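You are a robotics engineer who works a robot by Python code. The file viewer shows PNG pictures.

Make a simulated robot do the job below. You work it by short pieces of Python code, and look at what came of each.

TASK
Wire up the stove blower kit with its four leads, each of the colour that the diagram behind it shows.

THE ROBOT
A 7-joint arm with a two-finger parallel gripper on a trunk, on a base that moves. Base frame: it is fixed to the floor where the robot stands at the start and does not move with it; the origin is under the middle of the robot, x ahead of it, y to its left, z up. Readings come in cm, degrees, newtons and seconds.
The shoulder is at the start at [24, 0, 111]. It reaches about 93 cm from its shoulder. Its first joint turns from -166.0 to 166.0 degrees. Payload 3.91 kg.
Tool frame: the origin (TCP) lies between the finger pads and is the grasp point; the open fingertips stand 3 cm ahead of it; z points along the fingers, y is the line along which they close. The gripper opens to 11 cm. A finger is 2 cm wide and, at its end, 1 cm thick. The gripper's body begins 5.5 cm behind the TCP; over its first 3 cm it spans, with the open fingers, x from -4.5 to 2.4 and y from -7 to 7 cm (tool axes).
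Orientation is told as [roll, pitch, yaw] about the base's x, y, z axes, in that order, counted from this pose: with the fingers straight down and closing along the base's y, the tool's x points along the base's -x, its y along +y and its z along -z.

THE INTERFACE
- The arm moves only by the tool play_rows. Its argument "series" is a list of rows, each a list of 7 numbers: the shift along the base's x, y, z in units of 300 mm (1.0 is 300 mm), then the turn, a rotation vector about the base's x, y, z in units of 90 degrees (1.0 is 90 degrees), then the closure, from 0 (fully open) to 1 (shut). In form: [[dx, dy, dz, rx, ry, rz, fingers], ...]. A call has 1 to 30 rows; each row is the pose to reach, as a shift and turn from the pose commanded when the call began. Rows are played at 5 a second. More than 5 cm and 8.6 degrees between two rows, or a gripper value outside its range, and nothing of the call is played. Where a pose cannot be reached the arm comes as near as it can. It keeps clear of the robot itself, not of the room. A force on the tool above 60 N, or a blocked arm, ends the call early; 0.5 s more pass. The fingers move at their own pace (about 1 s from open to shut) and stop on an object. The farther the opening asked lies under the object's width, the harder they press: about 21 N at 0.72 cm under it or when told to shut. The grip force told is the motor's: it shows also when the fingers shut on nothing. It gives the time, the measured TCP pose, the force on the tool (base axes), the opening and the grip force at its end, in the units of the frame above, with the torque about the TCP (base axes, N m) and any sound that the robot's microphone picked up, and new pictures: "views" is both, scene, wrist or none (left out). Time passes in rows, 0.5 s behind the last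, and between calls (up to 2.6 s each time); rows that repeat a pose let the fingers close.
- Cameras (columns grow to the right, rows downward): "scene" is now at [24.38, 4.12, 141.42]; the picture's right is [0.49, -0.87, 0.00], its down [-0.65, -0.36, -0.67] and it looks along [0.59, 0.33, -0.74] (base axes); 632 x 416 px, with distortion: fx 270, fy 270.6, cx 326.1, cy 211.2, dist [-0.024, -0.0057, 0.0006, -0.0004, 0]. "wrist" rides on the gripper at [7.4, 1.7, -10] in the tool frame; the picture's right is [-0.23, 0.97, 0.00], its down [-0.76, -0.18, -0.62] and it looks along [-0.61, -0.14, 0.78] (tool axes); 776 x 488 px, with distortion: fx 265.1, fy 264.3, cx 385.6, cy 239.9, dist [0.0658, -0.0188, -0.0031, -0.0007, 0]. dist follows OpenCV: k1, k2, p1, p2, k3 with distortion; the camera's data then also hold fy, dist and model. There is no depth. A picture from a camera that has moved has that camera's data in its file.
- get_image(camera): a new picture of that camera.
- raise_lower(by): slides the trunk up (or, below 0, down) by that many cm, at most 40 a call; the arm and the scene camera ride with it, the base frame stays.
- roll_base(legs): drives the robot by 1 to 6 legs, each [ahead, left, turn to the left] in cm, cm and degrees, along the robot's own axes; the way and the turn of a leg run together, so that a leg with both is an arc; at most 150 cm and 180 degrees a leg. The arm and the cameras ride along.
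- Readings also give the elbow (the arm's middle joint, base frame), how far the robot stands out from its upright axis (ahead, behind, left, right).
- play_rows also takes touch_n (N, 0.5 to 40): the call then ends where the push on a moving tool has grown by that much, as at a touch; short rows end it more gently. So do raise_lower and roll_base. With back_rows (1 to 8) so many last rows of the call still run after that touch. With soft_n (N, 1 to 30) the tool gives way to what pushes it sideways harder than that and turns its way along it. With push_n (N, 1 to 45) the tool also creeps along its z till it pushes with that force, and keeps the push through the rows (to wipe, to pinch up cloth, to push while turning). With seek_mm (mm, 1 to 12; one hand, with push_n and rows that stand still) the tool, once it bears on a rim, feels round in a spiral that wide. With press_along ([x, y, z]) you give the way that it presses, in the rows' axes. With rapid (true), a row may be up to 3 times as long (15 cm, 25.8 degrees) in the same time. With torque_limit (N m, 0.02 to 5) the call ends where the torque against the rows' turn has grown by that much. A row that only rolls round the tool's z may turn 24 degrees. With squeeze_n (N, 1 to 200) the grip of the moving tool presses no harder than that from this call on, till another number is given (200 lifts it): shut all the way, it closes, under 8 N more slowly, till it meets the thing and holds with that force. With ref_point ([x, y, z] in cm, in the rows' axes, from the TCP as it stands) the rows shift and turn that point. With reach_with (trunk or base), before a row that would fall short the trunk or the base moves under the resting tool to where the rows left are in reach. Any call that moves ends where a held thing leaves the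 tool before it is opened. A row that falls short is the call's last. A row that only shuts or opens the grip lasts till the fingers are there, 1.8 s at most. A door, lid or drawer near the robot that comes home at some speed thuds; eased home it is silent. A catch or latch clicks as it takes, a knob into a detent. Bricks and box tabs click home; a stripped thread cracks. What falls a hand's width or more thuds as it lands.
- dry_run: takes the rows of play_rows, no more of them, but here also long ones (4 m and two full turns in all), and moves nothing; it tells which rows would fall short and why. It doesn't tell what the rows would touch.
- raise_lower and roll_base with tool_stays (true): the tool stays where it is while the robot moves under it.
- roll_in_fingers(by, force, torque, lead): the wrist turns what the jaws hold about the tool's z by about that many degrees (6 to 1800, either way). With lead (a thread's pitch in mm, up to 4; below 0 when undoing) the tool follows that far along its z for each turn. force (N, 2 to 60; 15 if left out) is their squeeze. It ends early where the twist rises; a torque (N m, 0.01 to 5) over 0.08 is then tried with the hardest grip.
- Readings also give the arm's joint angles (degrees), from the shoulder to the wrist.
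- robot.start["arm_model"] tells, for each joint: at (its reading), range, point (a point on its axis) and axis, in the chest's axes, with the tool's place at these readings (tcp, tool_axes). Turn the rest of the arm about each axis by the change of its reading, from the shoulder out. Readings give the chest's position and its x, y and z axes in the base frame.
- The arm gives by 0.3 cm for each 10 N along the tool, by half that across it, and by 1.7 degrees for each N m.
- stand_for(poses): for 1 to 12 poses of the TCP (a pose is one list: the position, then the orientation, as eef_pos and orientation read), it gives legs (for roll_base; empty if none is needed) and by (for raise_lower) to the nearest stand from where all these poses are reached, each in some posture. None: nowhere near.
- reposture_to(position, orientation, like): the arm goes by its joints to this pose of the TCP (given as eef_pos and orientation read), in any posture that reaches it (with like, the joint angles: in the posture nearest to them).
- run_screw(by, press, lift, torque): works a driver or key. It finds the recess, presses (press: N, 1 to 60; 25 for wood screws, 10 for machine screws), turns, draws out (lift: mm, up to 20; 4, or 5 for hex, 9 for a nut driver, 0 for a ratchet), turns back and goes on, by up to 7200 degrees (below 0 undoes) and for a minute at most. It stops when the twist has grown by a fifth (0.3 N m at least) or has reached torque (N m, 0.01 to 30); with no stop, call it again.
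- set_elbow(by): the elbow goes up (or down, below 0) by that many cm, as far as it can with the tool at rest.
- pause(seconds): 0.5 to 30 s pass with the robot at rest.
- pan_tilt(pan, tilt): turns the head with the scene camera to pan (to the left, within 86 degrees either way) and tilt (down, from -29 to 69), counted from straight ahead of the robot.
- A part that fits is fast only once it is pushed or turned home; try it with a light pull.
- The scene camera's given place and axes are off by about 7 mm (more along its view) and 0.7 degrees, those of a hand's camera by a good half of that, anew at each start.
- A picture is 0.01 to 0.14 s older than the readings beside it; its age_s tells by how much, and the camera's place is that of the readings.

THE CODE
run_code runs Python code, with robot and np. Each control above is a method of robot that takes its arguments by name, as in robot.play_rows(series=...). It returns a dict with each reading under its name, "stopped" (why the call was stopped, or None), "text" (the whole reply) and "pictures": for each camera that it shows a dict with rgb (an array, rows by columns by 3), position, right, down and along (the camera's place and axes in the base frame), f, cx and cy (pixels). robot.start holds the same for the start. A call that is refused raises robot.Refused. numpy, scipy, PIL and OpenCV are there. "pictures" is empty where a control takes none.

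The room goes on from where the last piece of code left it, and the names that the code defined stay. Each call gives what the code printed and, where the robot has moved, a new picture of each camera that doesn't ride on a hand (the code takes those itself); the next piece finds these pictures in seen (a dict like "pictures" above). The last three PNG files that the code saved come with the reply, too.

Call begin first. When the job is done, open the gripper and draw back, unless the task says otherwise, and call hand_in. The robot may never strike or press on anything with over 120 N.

Request:
begin()

```text
The code runs in /workdir/runs/start0.
clock: 0.0
eef_pos: [33.07, 34.99, 118.64]
orientation: [0.0, 0.0, 0.0]
contact_force: [-0.1, 0.3, -0.3]
ft_torque: [0.01, 0.0, 0.03]
grip_width: 10.98
grasp_force: 0.0
joint angles: [-12.0, 111.6, -58.0, 112.7, -56.1, 108.2, -43.5]
elbow: [55.31, 9.63, 126.17]
trunk travel left (down, up): [-62.5, 5.7]
robot x, y, heading: [-0.12, 0.23, 0.0]
stands out: [62.8, 34.0, 42.0, 34.0]
chest position: [13.95, 0.02, 111.07]
chest axes: [[1.0, 0.0, 0.0], [0.0, 1.0, 0.0], [0.0, 0.0, 1.0]]
head pan, tilt: [29.2, 47.7]
at 0 s; pictures: scene
```

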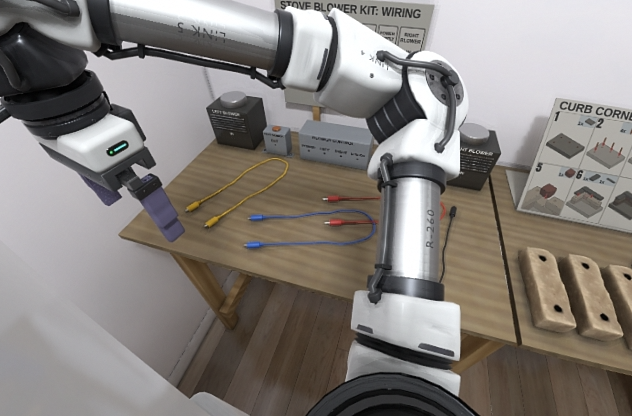

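```python
import numpy as np, cv2
from PIL import Image
print(robot.start.keys())
for k,v in robot.start.items():
    if k!='pictures': print(k, v)
r=robot.get_image(camera='wrist')
print(r['text'])
print({k:v for k,v in r['pictures']['wrist'].items() if k!='rgb'})
Image.fromarray(r['pictures']['wrist']['rgb']).save('w.png')
s=robot.start['pictures']['scene']
print({k:v for k,v in s.items() if k!='rgb'})
Image.fromarray(s['rgb']).resize((1896,1248),Image.LANCZOS).save('s.png')
```

```text
dict_keys(['stopped', 'text', 'clock', 'eef_pos', 'orientation', 'contact_force', 'ft_torque', 'grip_width', 'grasp_force', 'joint angles', 'elbow', 'trunk travel left (down, up)', 'robot x, y, heading', 'stands out', 'chest position', 'chest axes', 'head pan, tilt', 'pictures', 'arm_model'])
stopped None
text clock: 0.0
eef_pos: [33.07, 34.99, 118.64]
orientation: [0.0, 0.0, 0.0]
contact_force: [-0.1, 0.3, -0.3]
ft_torque: [0.01, 0.0, 0.03]
grip_width: 10.98
grasp_force: 0.0
joint angles: [-12.0, 111.6, -58.0, 112.7, -56.1, 108.2, -43.5]
elbow: [55.31, 9.63, 126.17]
trunk travel left (down, up): [-62.5, 5.7]
robot x, y, heading: [-0.12, 0.23, 0.0]
stands out: [62.8, 34.0, 42.0, 34.0]
chest position: [13.95, 0.02, 111.07]
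chest axes: [[1.0, 0.0, 0.0], [0.0, 1.0, 0.0], [0.0, 0.0, 1.0]]
head pan, tilt: [29.2, 47.7]
clock 0.0
eef_pos [33.07, 34.99, 118.64]
orientation [0.0, 0.0, 0.0]
contact_force [-0.1, 0.3, -0.3]
ft_torque [0.01, 0.0, 0.03]
grip_width 10.98
grasp_force 0.0
joint angles [-12.0, 111.6, -58.0, 112.7, -56.1, 108.2, -43.5]
elbow [55.31, 9.63, 126.17]
trunk travel left (down, up) [-62.5, 5.7]
robot x, y, heading [-0.12, 0.23, 0.0]
stands out [62.8, 34.0, 42.0, 34.0]
chest position [13.95, 0.02, 111.07]
chest axes [[1.0, 0.0, 0.0], [0.0, 1.0, 0.0], [0.0, 0.0, 1.0]]
head pan, tilt [29.2, 47.7]
arm_model {'at': [-11.99, 111.59, -57.99, 112.7, -56.11, 108.21, -43.47], 'range': [[-164.0, 164.0], [-66.0, 124.0], [-147.0, 147.0], [2.0, 147.0], [-164.0, 164.0], [-115.0, 115.0], [-172.0, 172.0]], 'point': [[10.0, 0.0, 10.0], [10.0, 0.0, 0.0], [19.82, 2.09, 3.97], [41.45, 9.74, 14.98], [35.97, 18.97, 20.45], [19.09, 34.96, 28.11], [19.09, 34.96, 21.11]], 'axis': [[0.0, 0.0, -1.0], [0.2078, -0.9782, 0.0], [0.9096, 0.1932, 0.3679], [-0.195, -0.5833, 0.7885], [-0.6895, 0.6533, 0.3127], [-0.6878, -0.7259, 0.0], [-0.0002, 0.0001, -1.0]], 'slides': [False, False, False, False, False, False, False], 'tcp': [19.08, 34.96, 7.61], 'tool_axes': [[-1.0, -0.0003, 0.0002], [-0.0003, 1.0, 0.0001], [-0.0002, 0.0001, -1.0]]}
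taken
{'position': array([ 25.76,  36.79, 128.64]), 'right': array([2.267e-01, 9.739e-01, 3.000e-04]), 'down': array([ 0.7622, -0.1775,  0.6225]), 'along': array([ 0.6063, -0.1409, -0.7826]), 'f': 265.1, 'cx': 385.6, 'cy': 239.9, 'fy': 264.3, 'dist': array([ 0.0658, -0.0188, -0.0031, -0.0007,  0.    ]), 'model': 'radial', 'age_s': 0.048}
{'position': array([ 24.38,   4.12, 141.42]), 'right': array([ 0.4877, -0.873 ,  0.    ]), 'down': array([-0.6457, -0.3607, -0.673 ]), 'along': array([ 0.5875,  0.3282, -0.7397]), 'f': 270.0, 'cx': 326.1, 'cy': 211.2, 'fy': 270.6, 'dist': array([-0.024 , -0.0057,  0.0006, -0.0004,  0.    ]), 'model': 'radial', 'age_s': 0.026}
at 0 s; pictures: w.png, s.png
```

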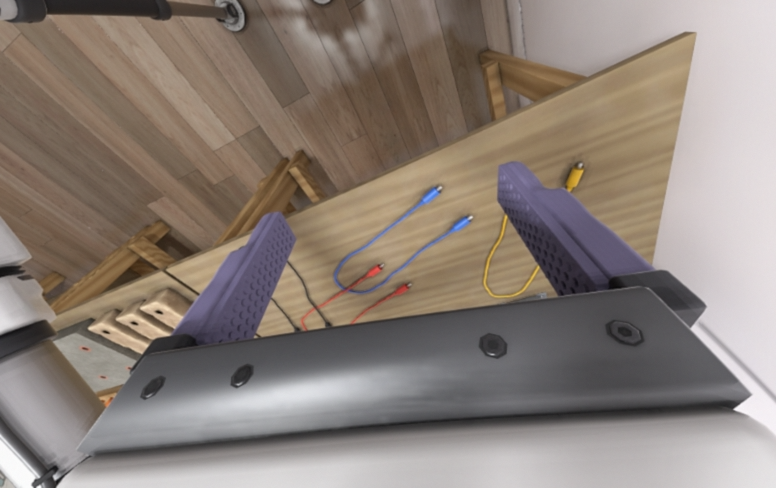

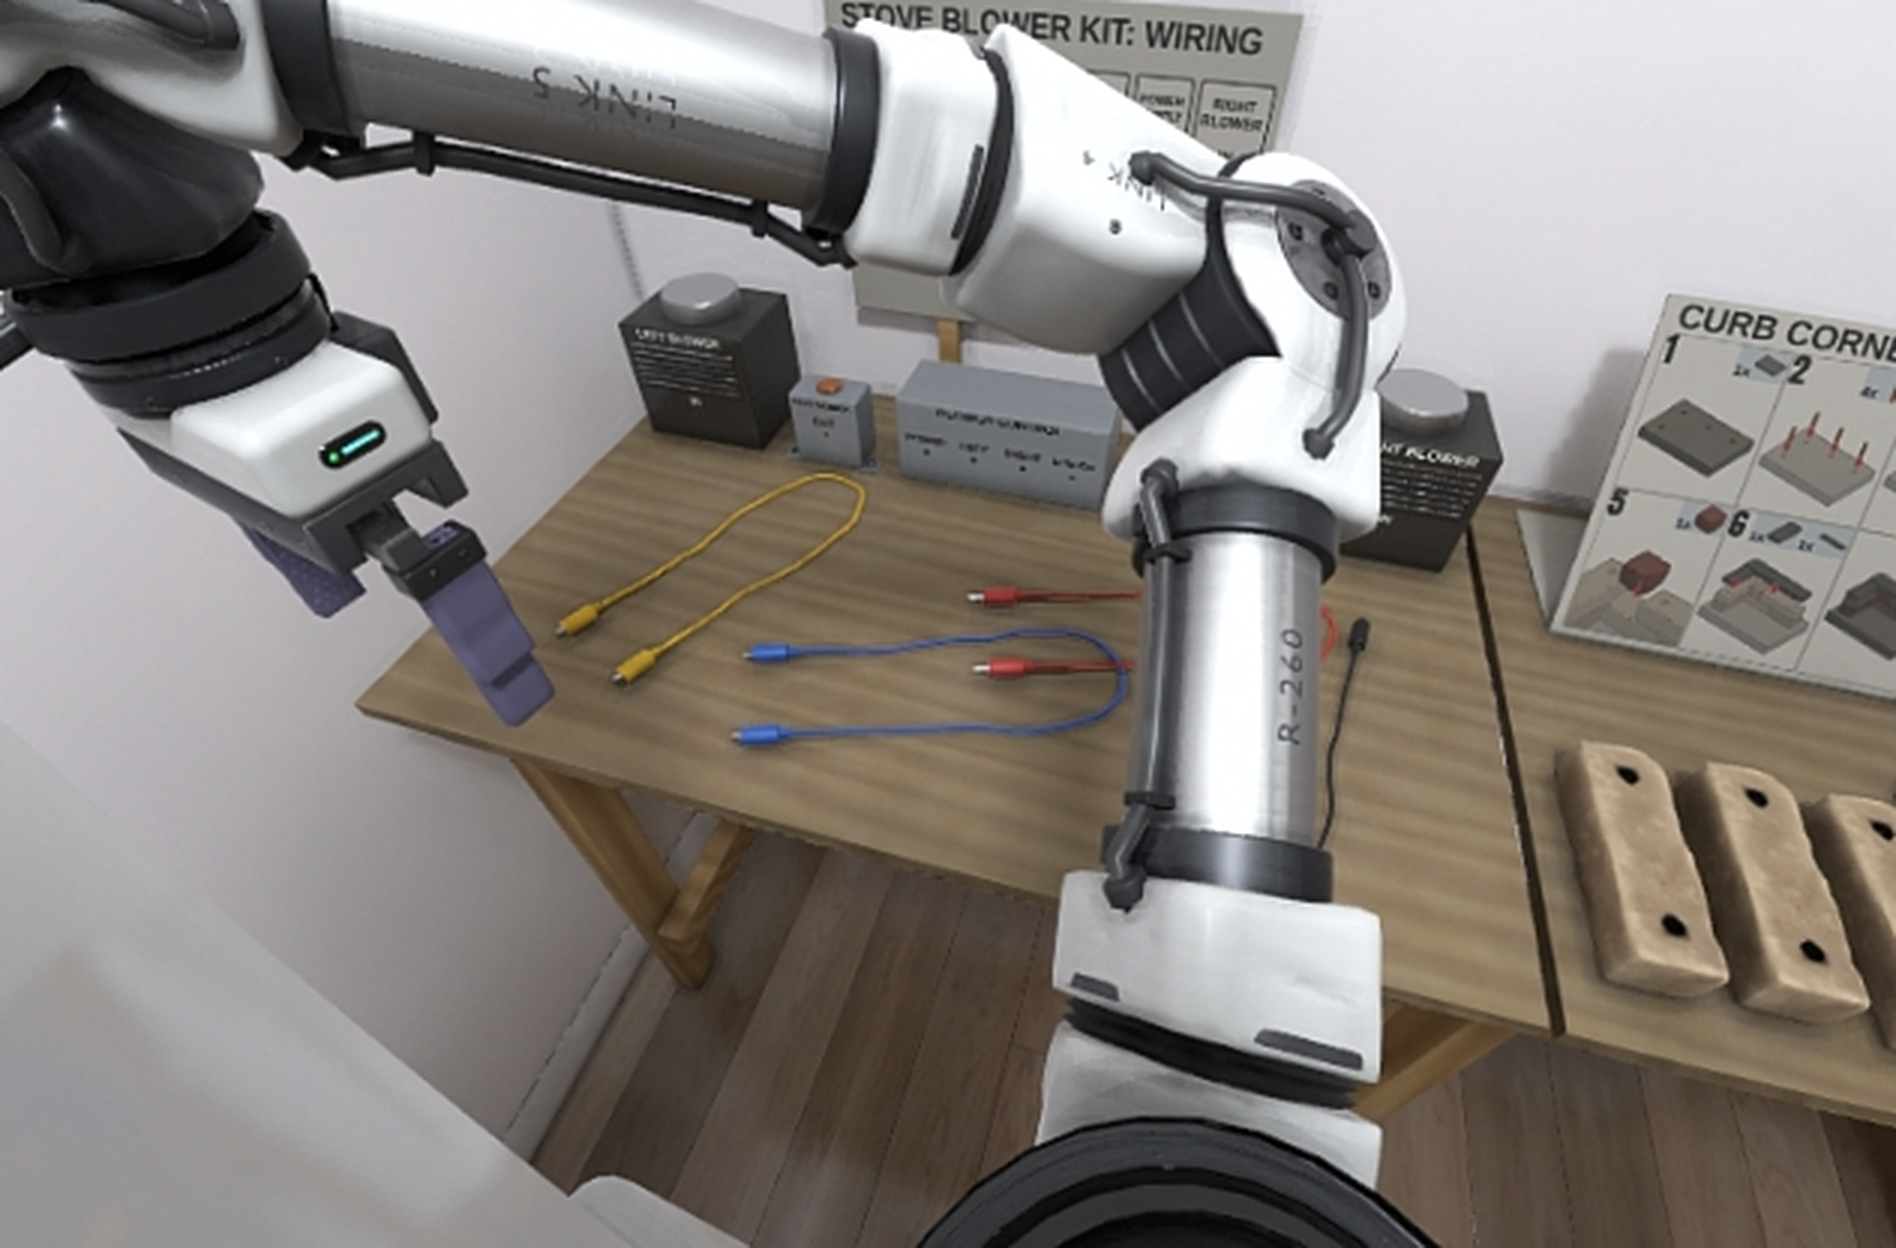

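```python
from scipy.spatial.transform import Rotation as Rot
np.set_printoptions(precision=2,suppress=True,linewidth=150)
def K(p): return np.array([[p['f'],0,p['cx']],[0,p.get('fy',p['f']),p['cy']],[0,0,1.]])
def Rc(p): return np.array([p['right'],p['down'],p['along']],float).T
def ray(p,uv):
    n=cv2.undistortPointsIter(np.array([[uv]],float),K(p),np.array(p['dist'],float),None,None,(3,100,1e-9))[0,0]
    d=Rc(p)@np.array([n[0],n[1],1.]); return np.array(p['position'],float),d/np.linalg.norm(d)
def proj(p,X):
    X=np.atleast_2d(np.array(X,float)); Xc=(X-p['position'])@Rc(p)
    uv,_=cv2.projectPoints(Xc,np.zeros(3),np.zeros(3),K(p),np.array(p['dist'],float)); return uv[:,0,:]
def onz(p,uv,z):
    o,d=ray(p,uv); return o+d*(z-o[2])/d[2]
def onplane(p,uv,P,n):
    o,d=ray(p,uv); return o+d*np.dot(np.array(P)-o,n)/np.dot(d,n)
def tri(*obs):
    A=np.zeros((3,3));b=np.zeros(3);rs=[]
    for p,uv in obs:
        o,d=ray(p,uv);M=np.eye(3)-np.outer(d,d);A+=M;b+=M@o;rs.append((o,M))
    X=np.linalg.solve(A,b); return X,[round(float(np.linalg.norm(M@(X-o))),2) for o,M in rs]
w0=r['pictures']['wrist']; s0=s
print(tri((w0,(696,33)),(s0,(357/3,706/3))))
print(tri((w0,(431,195)),(s0,(760/3,735/3))))
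print(tri((w0,(462,223)),(s0,(770/3,653/3))))
print(tri((w0,(374,271)),(s0,(1003/3,668/3))))
print(tri((w0,(402,289)),(s0,(997/3,597/3))))
print(tri((w0,(575,177)),(s0,(582/3,618/3))))
print(tri((w0,(163,269)),(s0,(1557/3,1033/3))))
```

```text
(array([35.97, 75.63, 83.11]), [0.74, 0.74])
(array([50.17, 39.36, 85.81]), [0.44, 0.44])
(array([57.68, 44.43, 85.85]), [0.42, 0.42])
(array([65.79, 24.69, 86.72]), [0.38, 0.38])
(array([73.61, 29.52, 86.3 ]), [0.35, 0.35])
(array([52.49, 63.16, 85.74]), [0.49, 0.49])
(array([ 57.03, -21.84,  84.46]), [0.06, 0.06])
at 0 s; pictures: none, as the robot has not moved
```

```python
for nm,uv in dict(cornerFL=(357,706),FR=(1557,1033),front=(1060,895),BR=(1470,497),BL=(640,420),lb1=(650,430),lb2=(765,447),lb3=(795,410),sw1=(800,460),sw2=(863,467),c1=(902,473),c2=(1105,505),rb1=(1345,555),rb2=(1443,570),blk=(1360,635)).items():
    print(nm,onz(s0,np.array(uv)/3,85))
for uv in [(696,33),(500,120),(300,209),(163,269),(655,260)]: print(uv,onz(w0,uv,85))
```

```text
cornerFL [34.89 72.92 85.  ]
FR [ 56.8 -21.6  85. ]
front [49.64 11.4  85.  ]
BR [114.39  -9.11  85.  ]
BL [80.02 83.57 85.  ]
lb1 [79.   80.86 85.  ]
lb2 [83.04 66.09 85.  ]
lb3 [91.16 67.92 85.  ]
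sw1 [82.98 60.8  85.  ]
sw2 [85.44 53.55 85.  ]
c1 [86.67 48.97 85.  ]
c2 [92.7  26.29 85.  ]
rb1 [97.42  1.25 85.  ]
rb2 [100.11  -8.12  85.  ]
blk [86.66 -2.46 85.  ]
(696, 33) [36.27 74.33 85.  ]
(500, 120) [40.83 51.16 85.  ]
(300, 209) [48.52 14.72 85.  ]
(163, 269) [ 56.58 -21.1   85.  ]
(655, 260) [78.28 83.95 85.  ]
at 0 s; pictures: none, as the robot has not moved
```

```python
ims=[]
for pan,tilt in [(80,50),(-50,50),(13,20)]:
    r=robot.pan_tilt(pan=pan,tilt=tilt); ims.append(r['pictures']['scene'])
for i,p in enumerate(ims): Image.fromarray(p['rgb']).resize((1264,832),Image.LANCZOS).save(f'a{i}.png')
print(r['text'])
```

```text
clock: 5.8
eef_pos: [33.07, 34.99, 118.64]
orientation: [0.0, 0.0, 0.0]
contact_force: [0.0, -0.6, 0.5]
ft_torque: [0.02, -0.01, -0.03]
grip_width: 10.98
grasp_force: 0.1
joint angles: [-12.0, 111.6, -58.0, 112.7, -56.1, 108.2, -43.5]
elbow: [55.31, 9.63, 126.17]
trunk travel left (down, up): [-62.5, 5.7]
robot x, y, heading: [-0.12, 0.23, 0.0]
stands out: [62.8, 34.0, 42.0, 34.0]
chest position: [13.95, 0.02, 111.07]
chest axes: [[1.0, 0.0, 0.0], [0.0, 1.0, 0.0], [0.0, 0.0, 1.0]]
head pan, tilt: [12.9, 20.1]
at 6 s; pictures: scene, a0.png, a1.png, a2.png
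```

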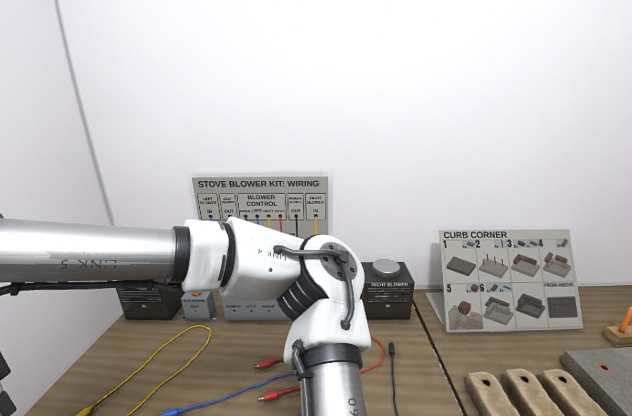

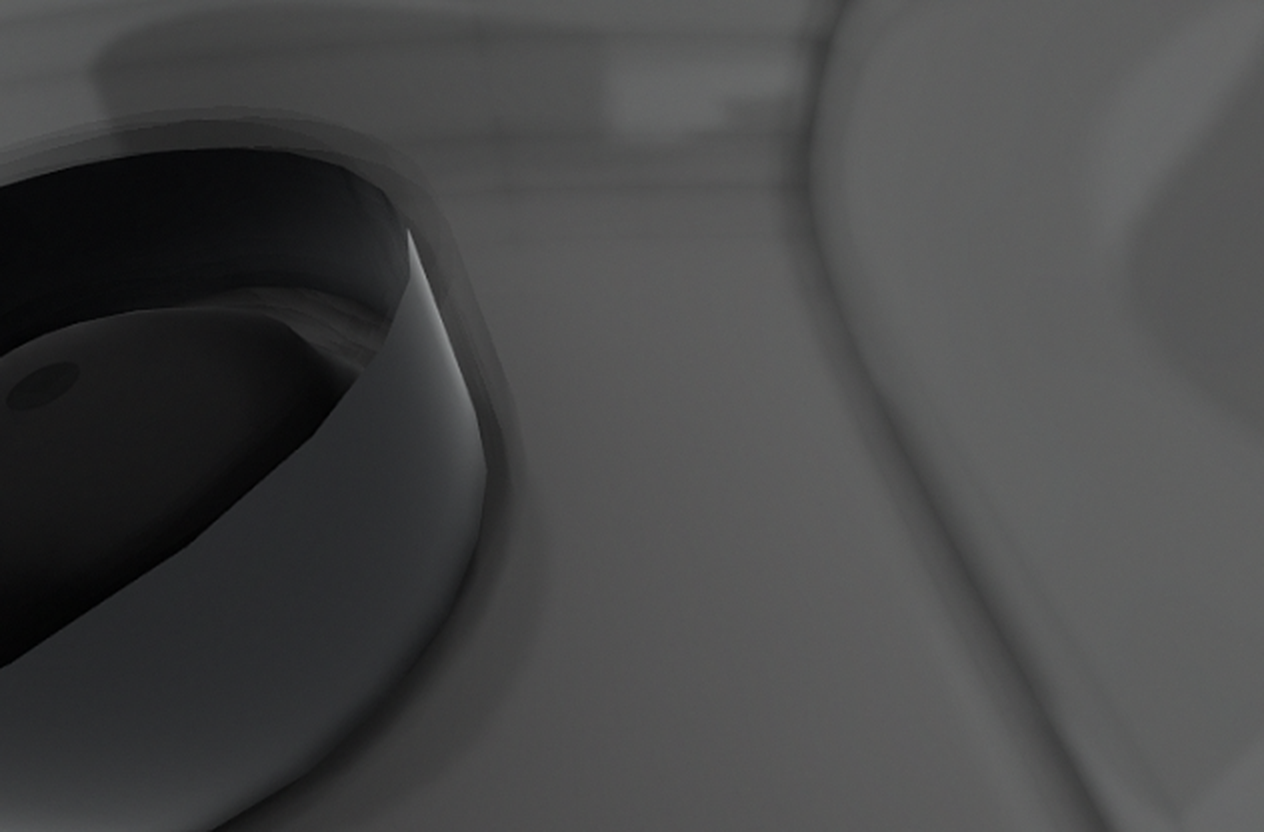

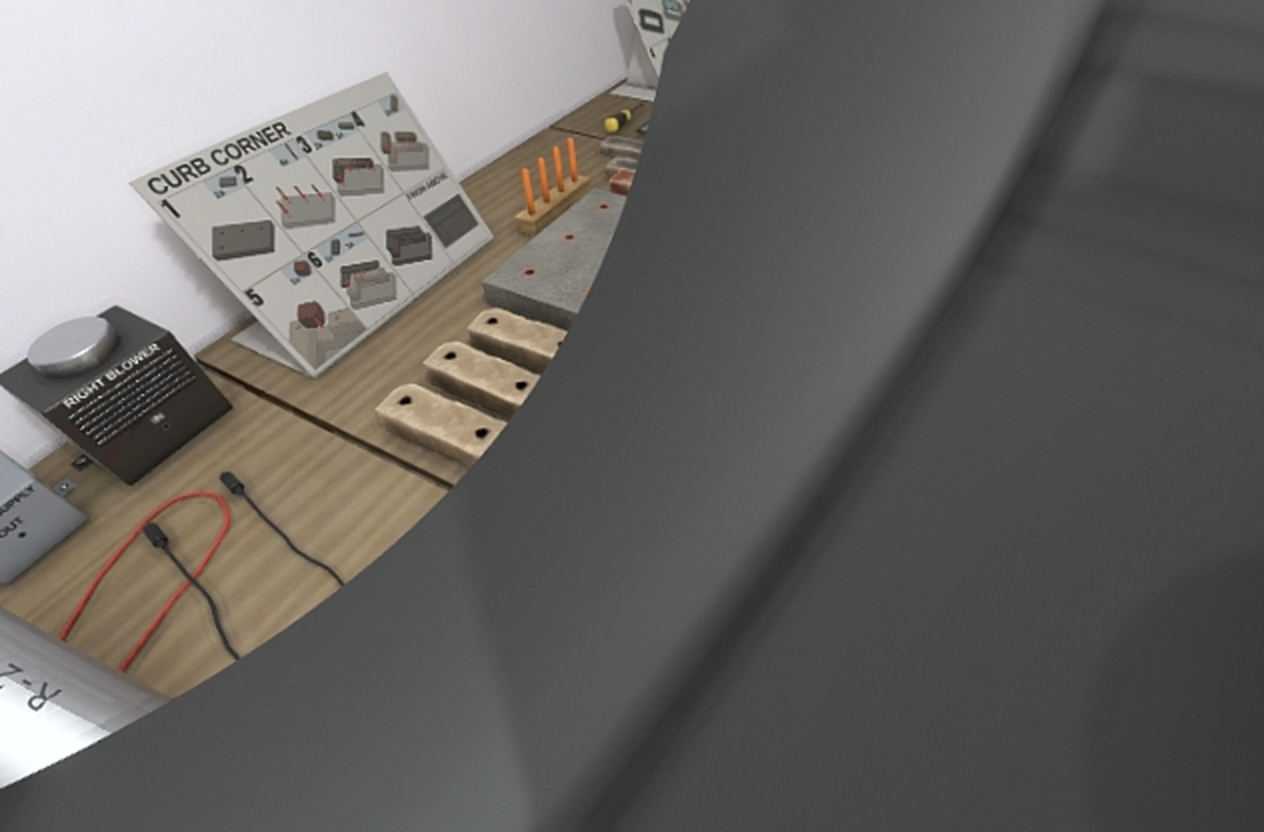

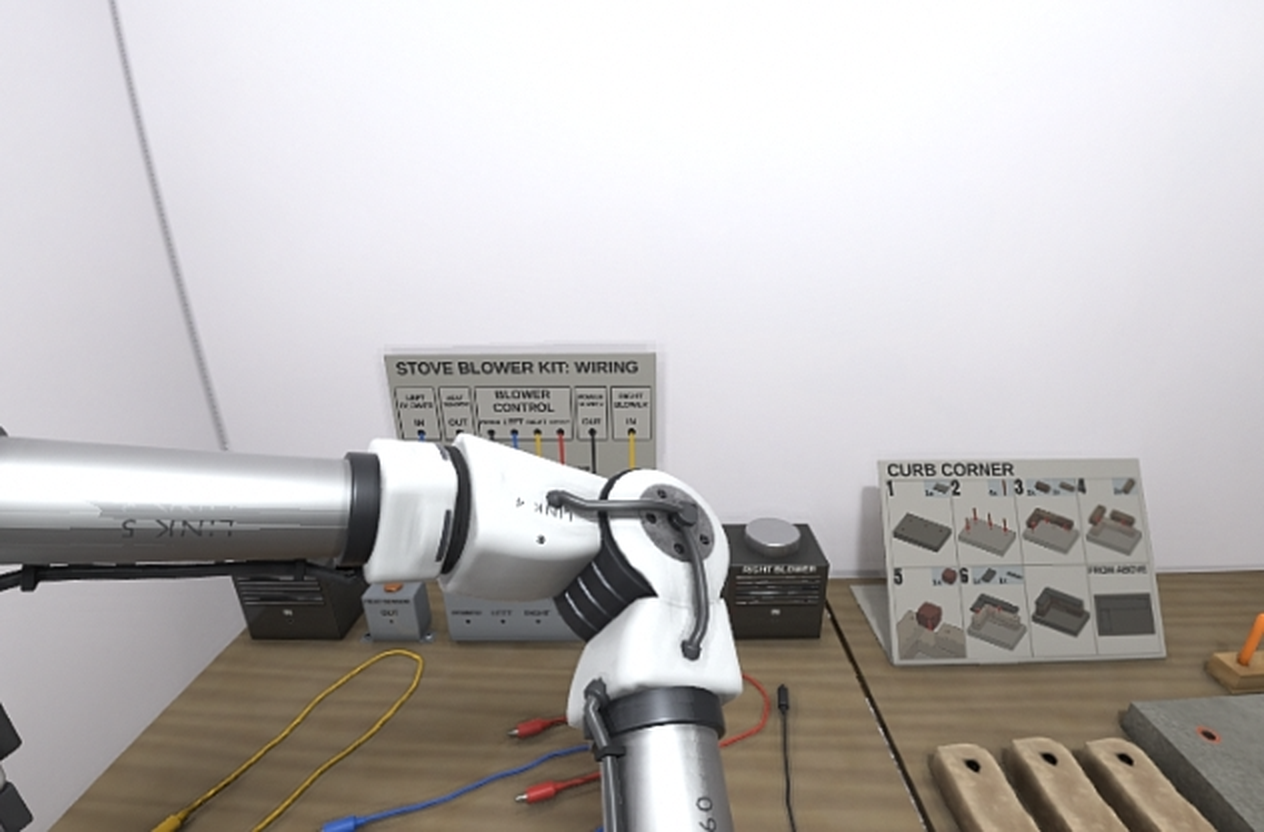

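```python
R0=np.diag([-1.,1,-1])
def Rori(o): return Rot.from_euler('xyz',o,degrees=True).as_matrix()@R0
def ori(R): return Rot.from_matrix(R@R0.T).as_euler('xyz',degrees=True)
def Rt(yaw,tilt,roll=0):  # yaw about z, fingers tilted forward by tilt
    return (Rot.from_euler('z',yaw,degrees=True)*Rot.from_euler('x',roll,degrees=True)*Rot.from_euler('y',-tilt,degrees=True)).as_matrix()@R0
ST={'r':r,'g':0.0}
def upd(r):
    if 'eef_pos' in r: ST['r']=r
    return r
def pose(): r=ST['r']; return np.array(r['eef_pos'],float),Rori(r['orientation'])
def brief(r=None):
    r=r or ST['r']
    print('t',r['clock'],'pos',r['eef_pos'],'ori',r['orientation'],'F',r['contact_force'],'T',r['ft_torque'],'w',r['grip_width'],r['grasp_force'],'\n   q',r['joint angles'],'elb',r['elbow'],'STOP:' if r['stopped'] else '',r['stopped'] or '')
    keys=('clock','eef_pos','orientation','contact_force','ft_torque','grip_width','grasp_force','joint angles','elbow','trunk travel','robot x','stands out','chest','head pan')
    for l in r['text'].split('\n'):
        if not l.startswith(keys) and l.strip(): print('   >',l)
def mkrows(p1,R1,g,step=4.0,astep=7.5,p0=None,Rs=None,nmin=1):
    pc,Rc_=pose()
    dp=np.array(p1,float)-pc; rv=Rot.from_matrix(R1@Rc_.T).as_rotvec(degrees=True)
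    n=int(max(nmin,np.ceil(np.linalg.norm(dp)/step),np.ceil(np.linalg.norm(rv)/astep)))
    return [list(dp*k/n/30)+list(rv*k/n/90)+[g] for k in range(1,n+1)]
def goto(p1,R1=None,g=None,step=4.0,astep=7.5,quiet=False,hold=0,**kw):
    if g is None: g=ST['g']
    ST['g']=g
    if R1 is None: R1=pose()[1]
    for it in range(6):
        rows=mkrows(p1,R1,g,step,astep)
        last=len(rows)+hold<=30
        rows=(rows+[rows[-1]]*hold) if last else rows[:min(30,len(rows)-1)]
        r=upd(robot.play_rows(series=[[float(x) for x in q] for q in rows],**kw))
        if last or r['stopped']: break
    if not quiet or r['stopped']: brief(r)
    return r
def dry(p1,R1):
    rows=mkrows(p1,R1,ST['g'],step=8,astep=15)
    print(robot.dry_run(series=[[float(x) for x in q] for q in rows])['text'])
def shot(cam,name=None,scale=2,crop=None):
    p=robot.get_image(camera=cam)['pictures'][cam]
    p['tcp'],p['R']=pose()
    if name: save(p,name,scale,crop)
    return p
def save(p,name,scale=2,crop=None):
    im=Image.fromarray(p['rgb'])
    if crop: im=im.crop(crop)
    im.resize((int(im.width*scale),int(im.height*scale)),Image.BICUBIC).save(name)
dry([50,-5,118],Rt(0,0))
dry([40,-35,118],Rt(-30,0))
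```

```text
every row is in reach
would fall short: row 6, 7, 8, 9 (row 6: the arm would meet the robot's body; short by 1.6 cm and 1.0 degrees; another posture of the arm reaches the last pose; with reach_with the robot looks for a place from which the rows are in reach)
at 6 s; pictures: scene
```

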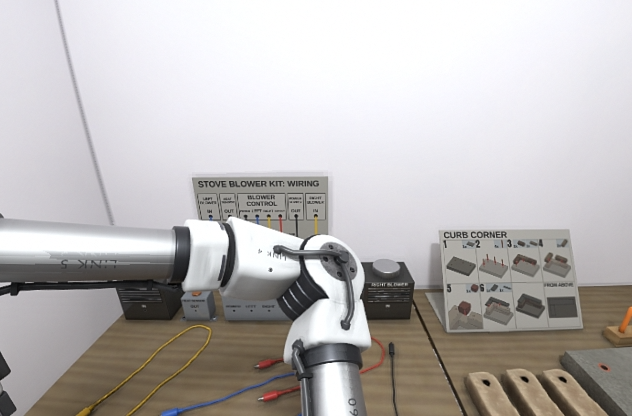

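```python
goto([55,5,118],Rt(0,0))
dry([55,-35,115],Rt(-20,0))
```

```text
t 8.3 pos [54.91, 4.72, 118.0] ori [0.1, 0.1, 0.1] F [0.4, -0.7, -0.5] T [-0.01, 0.02, 0.04] w 10.98 0.0 
   q [58.6, 109.3, -52.9, 120.9, -52.4, 108.5, -104.8] elb [43.55, -26.6, 124.72]  
   > joints allow a turn about the tool's z of: [50.0, -70.0]
every row is in reach
at 8 s; pictures: scene
```

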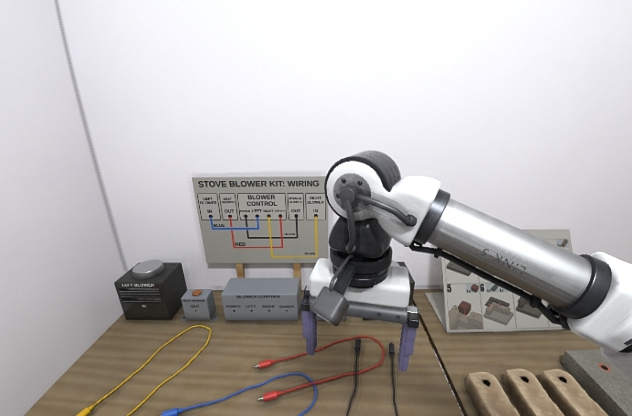

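```python
goto([50,-25,116],Rt(-20,0))
r=upd(robot.roll_base(legs=[[3,15,13]])); brief(r); print(r['robot x, y, heading'],r['chest position'])
r=upd(robot.pan_tilt(pan=0,tilt=40))
s1=shot('scene','s1.png',3)
save(s1,'s1c.png',6,(220,40,420,170))
```

```text
t 10.4 pos [50.07, -24.66, 116.08] ori [0.1, 0.2, -20.0] F [-0.4, 0.3, -0.6] T [0.0, 0.04, 0.01] w 10.98 0.0 
   q [106.8, 108.3, -59.1, 116.0, -58.5, 107.4, -140.7] elb [17.05, -33.09, 124.03]  
   > joints allow a turn about the tool's z of: [10.0, -30.0]
t 12.5 pos [55.58, 2.42, 116.06] ori [0.0, 0.0, -7.0] F [0.1, -0.1, 0.3] T [0.01, 0.0, -0.01] w 10.98 0.1 
   q [106.7, 108.4, -59.1, 116.1, -58.5, 107.4, -140.6] elb [25.43, -13.37, 124.04]  
[1.11, 14.99, 12.7] [14.98, 18.33, 110.9]
at 14 s; pictures: scene, s1.png, s1c.png
```

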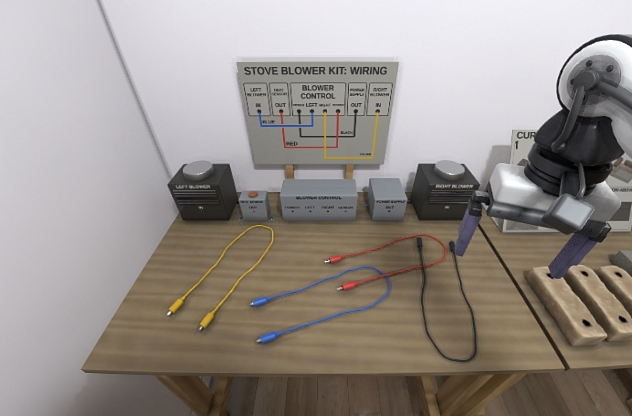

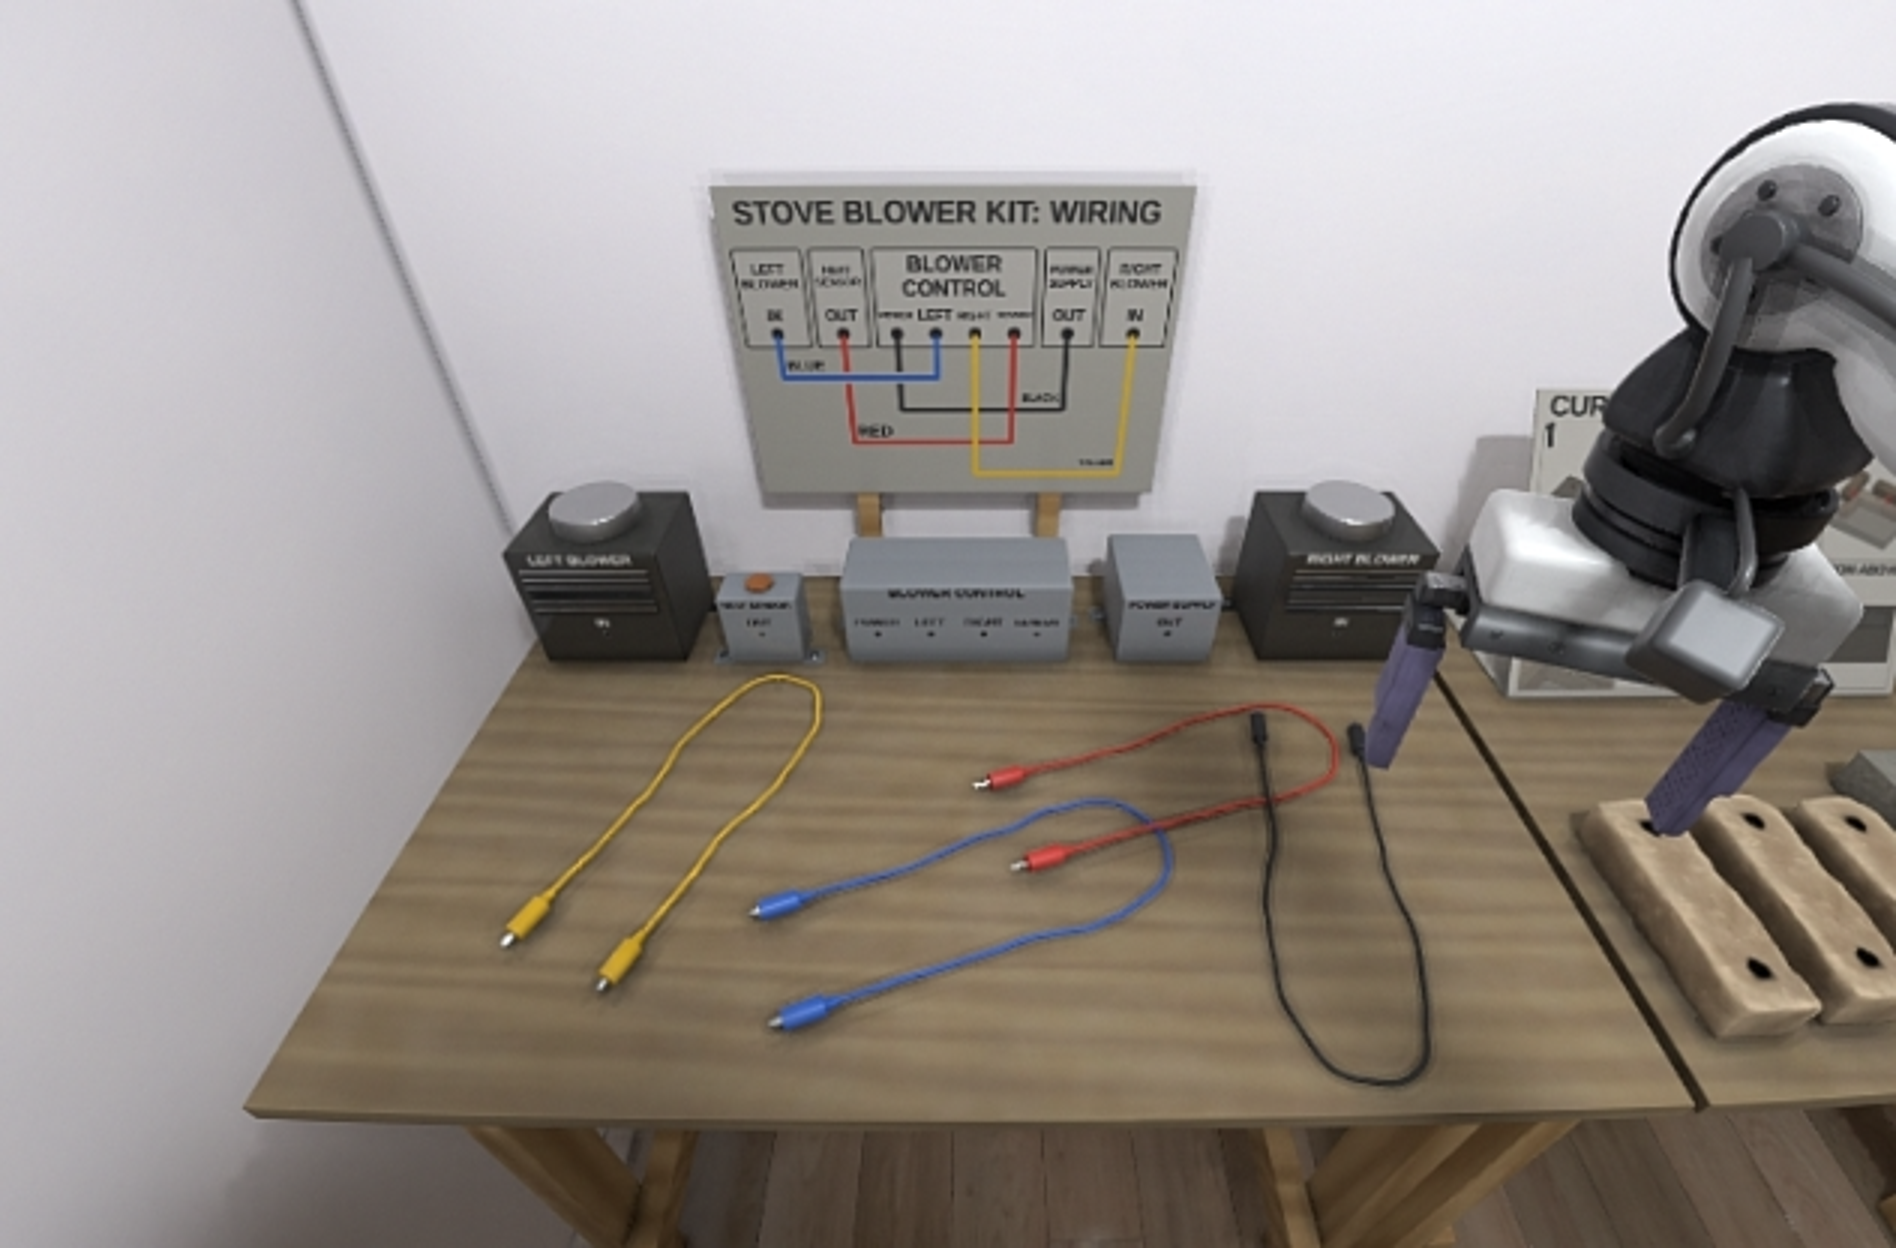

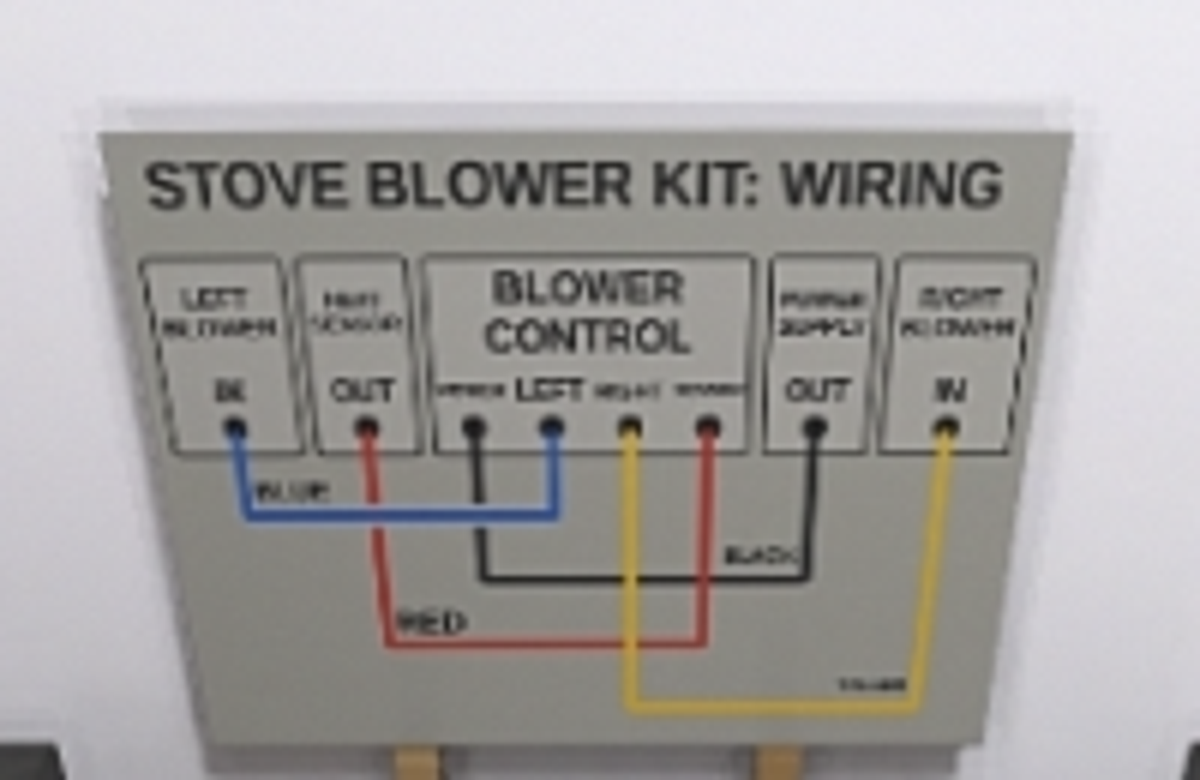

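```python
TH=13.0
def Tm(): return Rot.from_euler('z',TH,degrees=True).as_matrix()
def toT(X): return np.array(X,float)@Tm()
def toB(X): return np.array(X,float)@Tm().T
for nm,uv in dict(FL=(245,1107),FR=(1697,1105),lb1=(548,659),lb2=(688,659),sw=(765,661),c1=(850,660),c2=(1068,660),ps=(1160,661),rb=(1300,659),wall=(1100,577),wl=(515,575)).items():
    print(nm,toT(onz(s1,np.array(uv)/3,85)))
for nm,uv in dict(y1=(527,917),y1t=(505,942),y2=(622,959),y2t=(601,988),b1=(780,905),b1t=(752,912),b2=(803,1012),b2t=(770,1023),r1=(1007,777),r1t=(975,785),r2=(1047,858),r2t=(1012,867),k1=(1258,728),k2=(1356,740)).items():
    print(nm,toT(onz(s1,np.array(uv)/3,85.7)))
for nm,uv in dict(LB=(604,633),HS=(762,634),P=(878,634),L=(931,634),R=(984,634),S=(1037,634),PS=(1167,633),RB=(1338,632),lbtop=(600,552),ctop=(950,585),htop=(760,600),pstop=(1170,590)).items():
    print(nm,toT(onplane(s1,np.array(uv)/3,toB([95.7,0,0]),toB([1,0,0]))))
print(toT([1.11,14.99,0]))
```

```text
FL [50.54 63.38 85.  ]
FR [ 50.59 -33.65  85.  ]
lb1 [95.4  60.66 85.  ]
lb2 [95.4 45.5 85. ]
sw [95.07 37.16 85.  ]
c1 [95.23 28.1  85.  ]
c2 [95.21  4.85 85.  ]
ps [95.04 -4.95 85.  ]
rb [ 95.35 -20.08  85.  ]
wall [110.23  -0.31  85.  ]
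wl [110.82  71.09  85.  ]
y1 [64.52 49.54 85.7 ]
y1t [62.41 50.36 85.7 ]
y2 [61.14 40.95 85.7 ]
y2t [58.91 41.75 85.7 ]
b1 [65.7  29.98 85.7 ]
b1t [65.08 32.05 85.7 ]
b2 [57.27 26.81 85.7 ]
b2t [56.48 28.99 85.7 ]
r1 [78.6  11.84 85.7 ]
r1t [77.69 14.73 85.7 ]
r2 [70.02  8.78 85.7 ]
r2t [69.17 11.69 85.7 ]
k1 [ 84.61 -12.53  85.7 ]
k2 [ 83.01 -21.5   85.7 ]
LB [95.7  53.67 88.38]
HS [95.7  37.05 88.22]
P [95.7  24.9  88.21]
L [95.7  19.36 88.21]
R [95.7  13.82 88.2 ]
S [95.7   8.28 88.2 ]
PS [95.7  -5.32 88.33]
RB [ 95.7  -23.32  88.47]
lbtop [95.7  51.04 98.57]
ctop [95.7  17.23 94.55]
htop [95.7  36.49 92.7 ]
pstop [95.7  -4.79 93.93]
[ 4.45 14.36  0.  ]
at 14 s; pictures: none, as the robot has not moved
```

```python
r=upd(robot.roll_base(legs=[[6,0,0.3]])); brief(r); print(r['robot x, y, heading'],toT(r['chest position']))
def RT(yaw,tilt,roll=0): return Rt(yaw+TH,tilt,roll)
def goT(p,yaw=0,tilt=25,**kw):
    r=goto(toB(p),RT(yaw,tilt),**kw)
    if not kw.get('quiet'): print('   T:',toT(r['eef_pos']))
    return r
dry(toB([75,10,105]),RT(0,30))
goT([75,10,105],0,30)
goT([84,16,97],0,30)
w1=shot('wrist','w1.png',2)
```

```text
t 15.0 pos [61.62, 4.02, 115.92] ori [0.1, 0.1, -6.7] F [0.0, 0.3, -0.5] T [-0.03, 0.01, -0.01] w 10.98 0.1 
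   q [106.7, 108.4, -59.1, 116.1, -58.5, 107.4, -140.6] elb [31.24, -11.41, 124.03]  
[7.17, 16.39, 13.2] [ 24.67  14.47 111.05]
every row is in reach
t 17.0 pos [70.64, 26.47, 105.12] ori [-0.1, -30.1, 12.8] F [-0.4, 0.1, -0.6] T [0.02, 0.02, 0.0] w 10.98 0.1 
   q [81.9, 105.5, -73.0, 137.8, -93.7, 74.6, -117.7] elb [46.12, -8.71, 121.58]  
   > joints allow a turn about the tool's z of: [290.0, -50.0]
   T: [ 74.78   9.9  105.12]
t 18.3 pos [78.42, 34.46, 96.94] ori [-0.3, -30.0, 13.2] F [0.5, -0.2, 0.5] T [0.01, -0.01, -0.03] w 10.98 0.0 
   q [61.2, 102.7, -90.6, 125.1, -108.3, 70.3, -110.0] elb [56.48, -1.56, 119.0]  
   > joints allow a turn about the tool's z of: [310.0, -60.0]
   T: [84.16 15.94 96.94]
at 18 s; pictures: scene, w1.png
```

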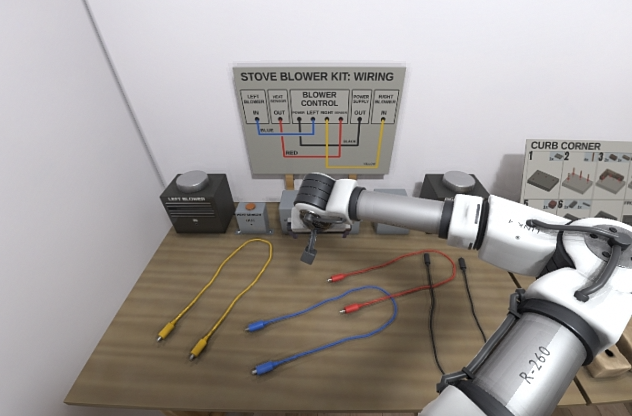

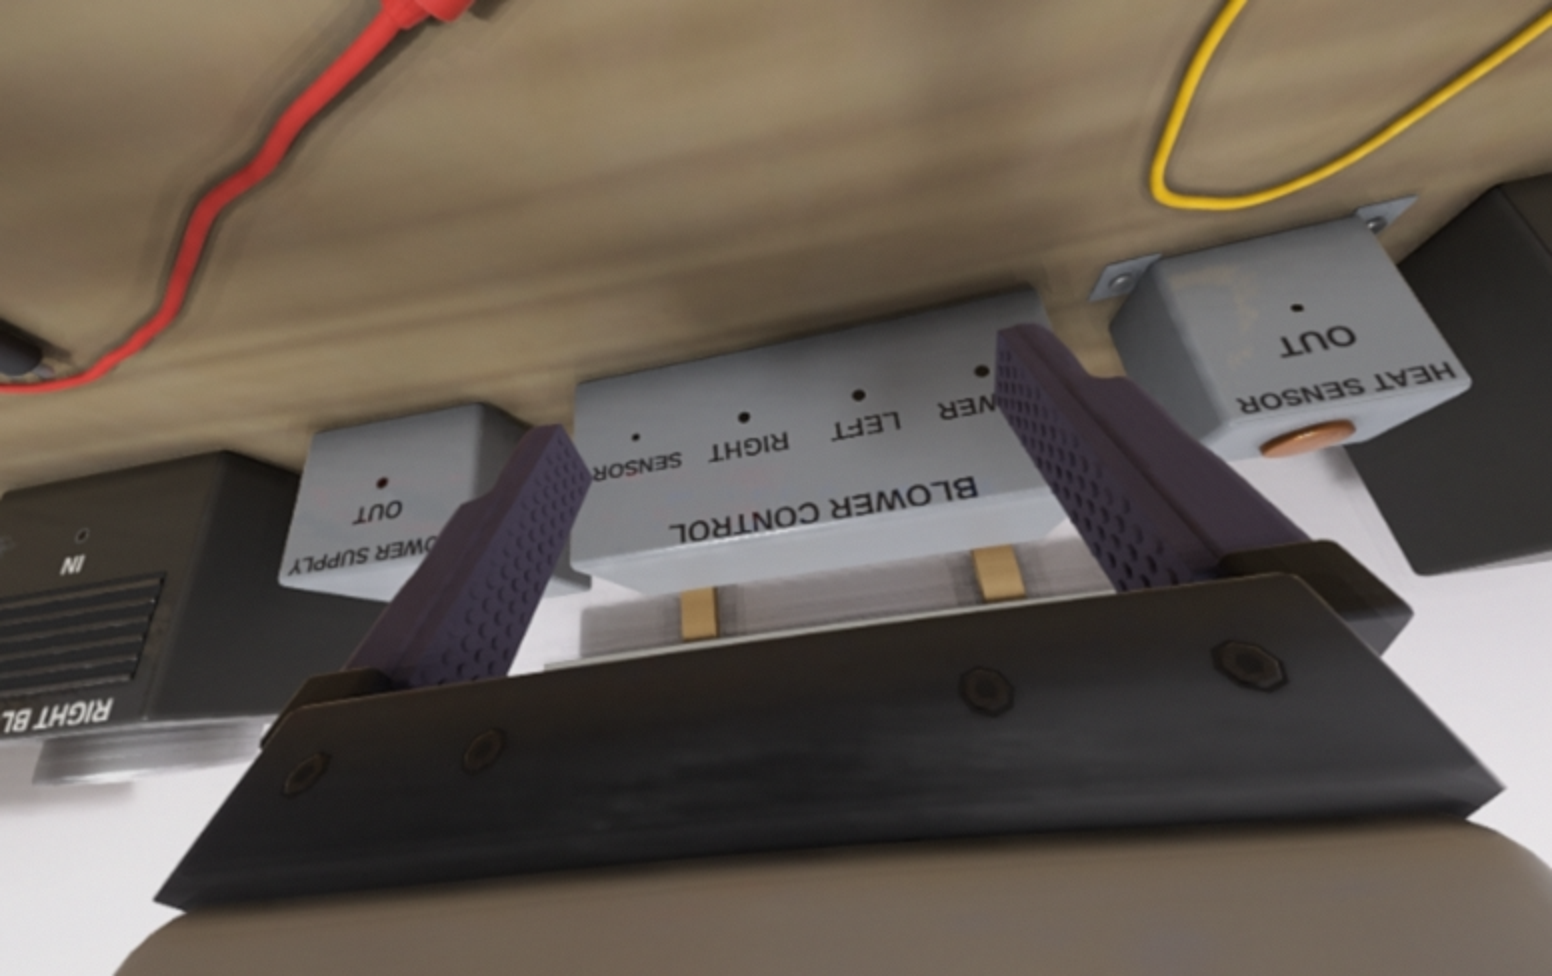

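```python
views=[]
def view(p,yaw,tilt):
    r=goT(p,yaw,tilt,hold=3,quiet=True)
    w=shot('wrist'); views.append(w)
    print(len(views)-1,toT(w['tcp']),r['orientation'],r['joint angles'],r['stopped'],r['contact_force'])
    return w
for p,yaw,tilt in [([86,16,94],0,30),([88,16,94],0,40),([85,22,94],-25,25),([85,10,94],25,25),([84,16,99],0,10),([87,4,94],0,30),([87,-6,94],0,30),([87,-15,94],-10,30),([87,-23,94],0,30),([85,-14,95],20,25)]:
    view(p,yaw,tilt)
def mosaic(ps,name,cols=3,sc=0.8):
    ims=[cv2.resize(p['rgb'] if isinstance(p,dict) else p,None,fx=sc,fy=sc,interpolation=cv2.INTER_AREA if sc<1 else cv2.INTER_CUBIC) for p in ps]
    while len(ims)%cols: ims.append(np.zeros_like(ims[0]))
    Image.fromarray(np.vstack([np.hstack(ims[i:i+cols]) for i in range(0,len(ims),cols)])).save(name)
mosaic(views,'m.png')
```

```text
0 [86.07 15.84 93.86] [0.5, -30.1, 13.0] [59.2, 100.1, -94.7, 122.0, -112.1, 67.9, -110.2] None [-0.6, -0.5, 0.2]
1 [87.75 16.3  94.24] [0.0, -39.8, 13.0] [59.1, 98.9, -96.5, 123.9, -125.5, 65.7, -103.6] None [0.6, -0.1, 0.4]
2 [85.04 21.99 93.87] [-0.2, -25.3, -12.1] [43.5, 99.3, -93.7, 116.4, -108.3, 86.8, -80.1] None [-0.5, 0.3, 0.3]
3 [85.09 10.2  94.1 ] [-0.2, -24.9, 38.0] [69.8, 95.3, -90.4, 117.4, -96.0, 64.5, -154.7] None [0.2, 0.0, -0.3]
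4 [83.97 15.99 99.03] [0.1, -9.9, 13.0] [55.5, 105.1, -87.8, 111.1, -83.3, 81.0, -123.4] None [0.4, -0.7, -0.2]
5 [86.86  3.84 94.09] [0.2, -30.2, 13.1] [73.2, 96.9, -93.5, 117.6, -108.3, 62.9, -129.2] None [-0.4, 0.4, -0.8]
6 [87.05 -6.03 94.21] [0.3, -30.0, 13.0] [81.3, 95.7, -93.3, 110.2, -101.9, 59.1, -146.0] None [-0.2, 0.7, -0.2]
7 [ 87.24 -15.04  93.84] [-0.2, -29.7, 2.9] [84.2, 95.8, -94.2, 102.0, -100.9, 59.0, -147.3] None [-0.6, 0.8, -0.4]
8 [ 86.89 -21.82  93.74] [-0.1, -30.3, 11.4] [86.7, 92.7, -92.4, 91.2, -91.1, 57.6, -172.5] None [-0.3, -0.1, -0.4]
9 [ 86.76 -21.87  93.94] [-0.3, -30.1, 11.7] [86.8, 92.8, -92.3, 91.6, -91.1, 57.6, -172.7] None [0.8, -0.7, -1.0]
at 31 s; pictures: scene, m.png
```

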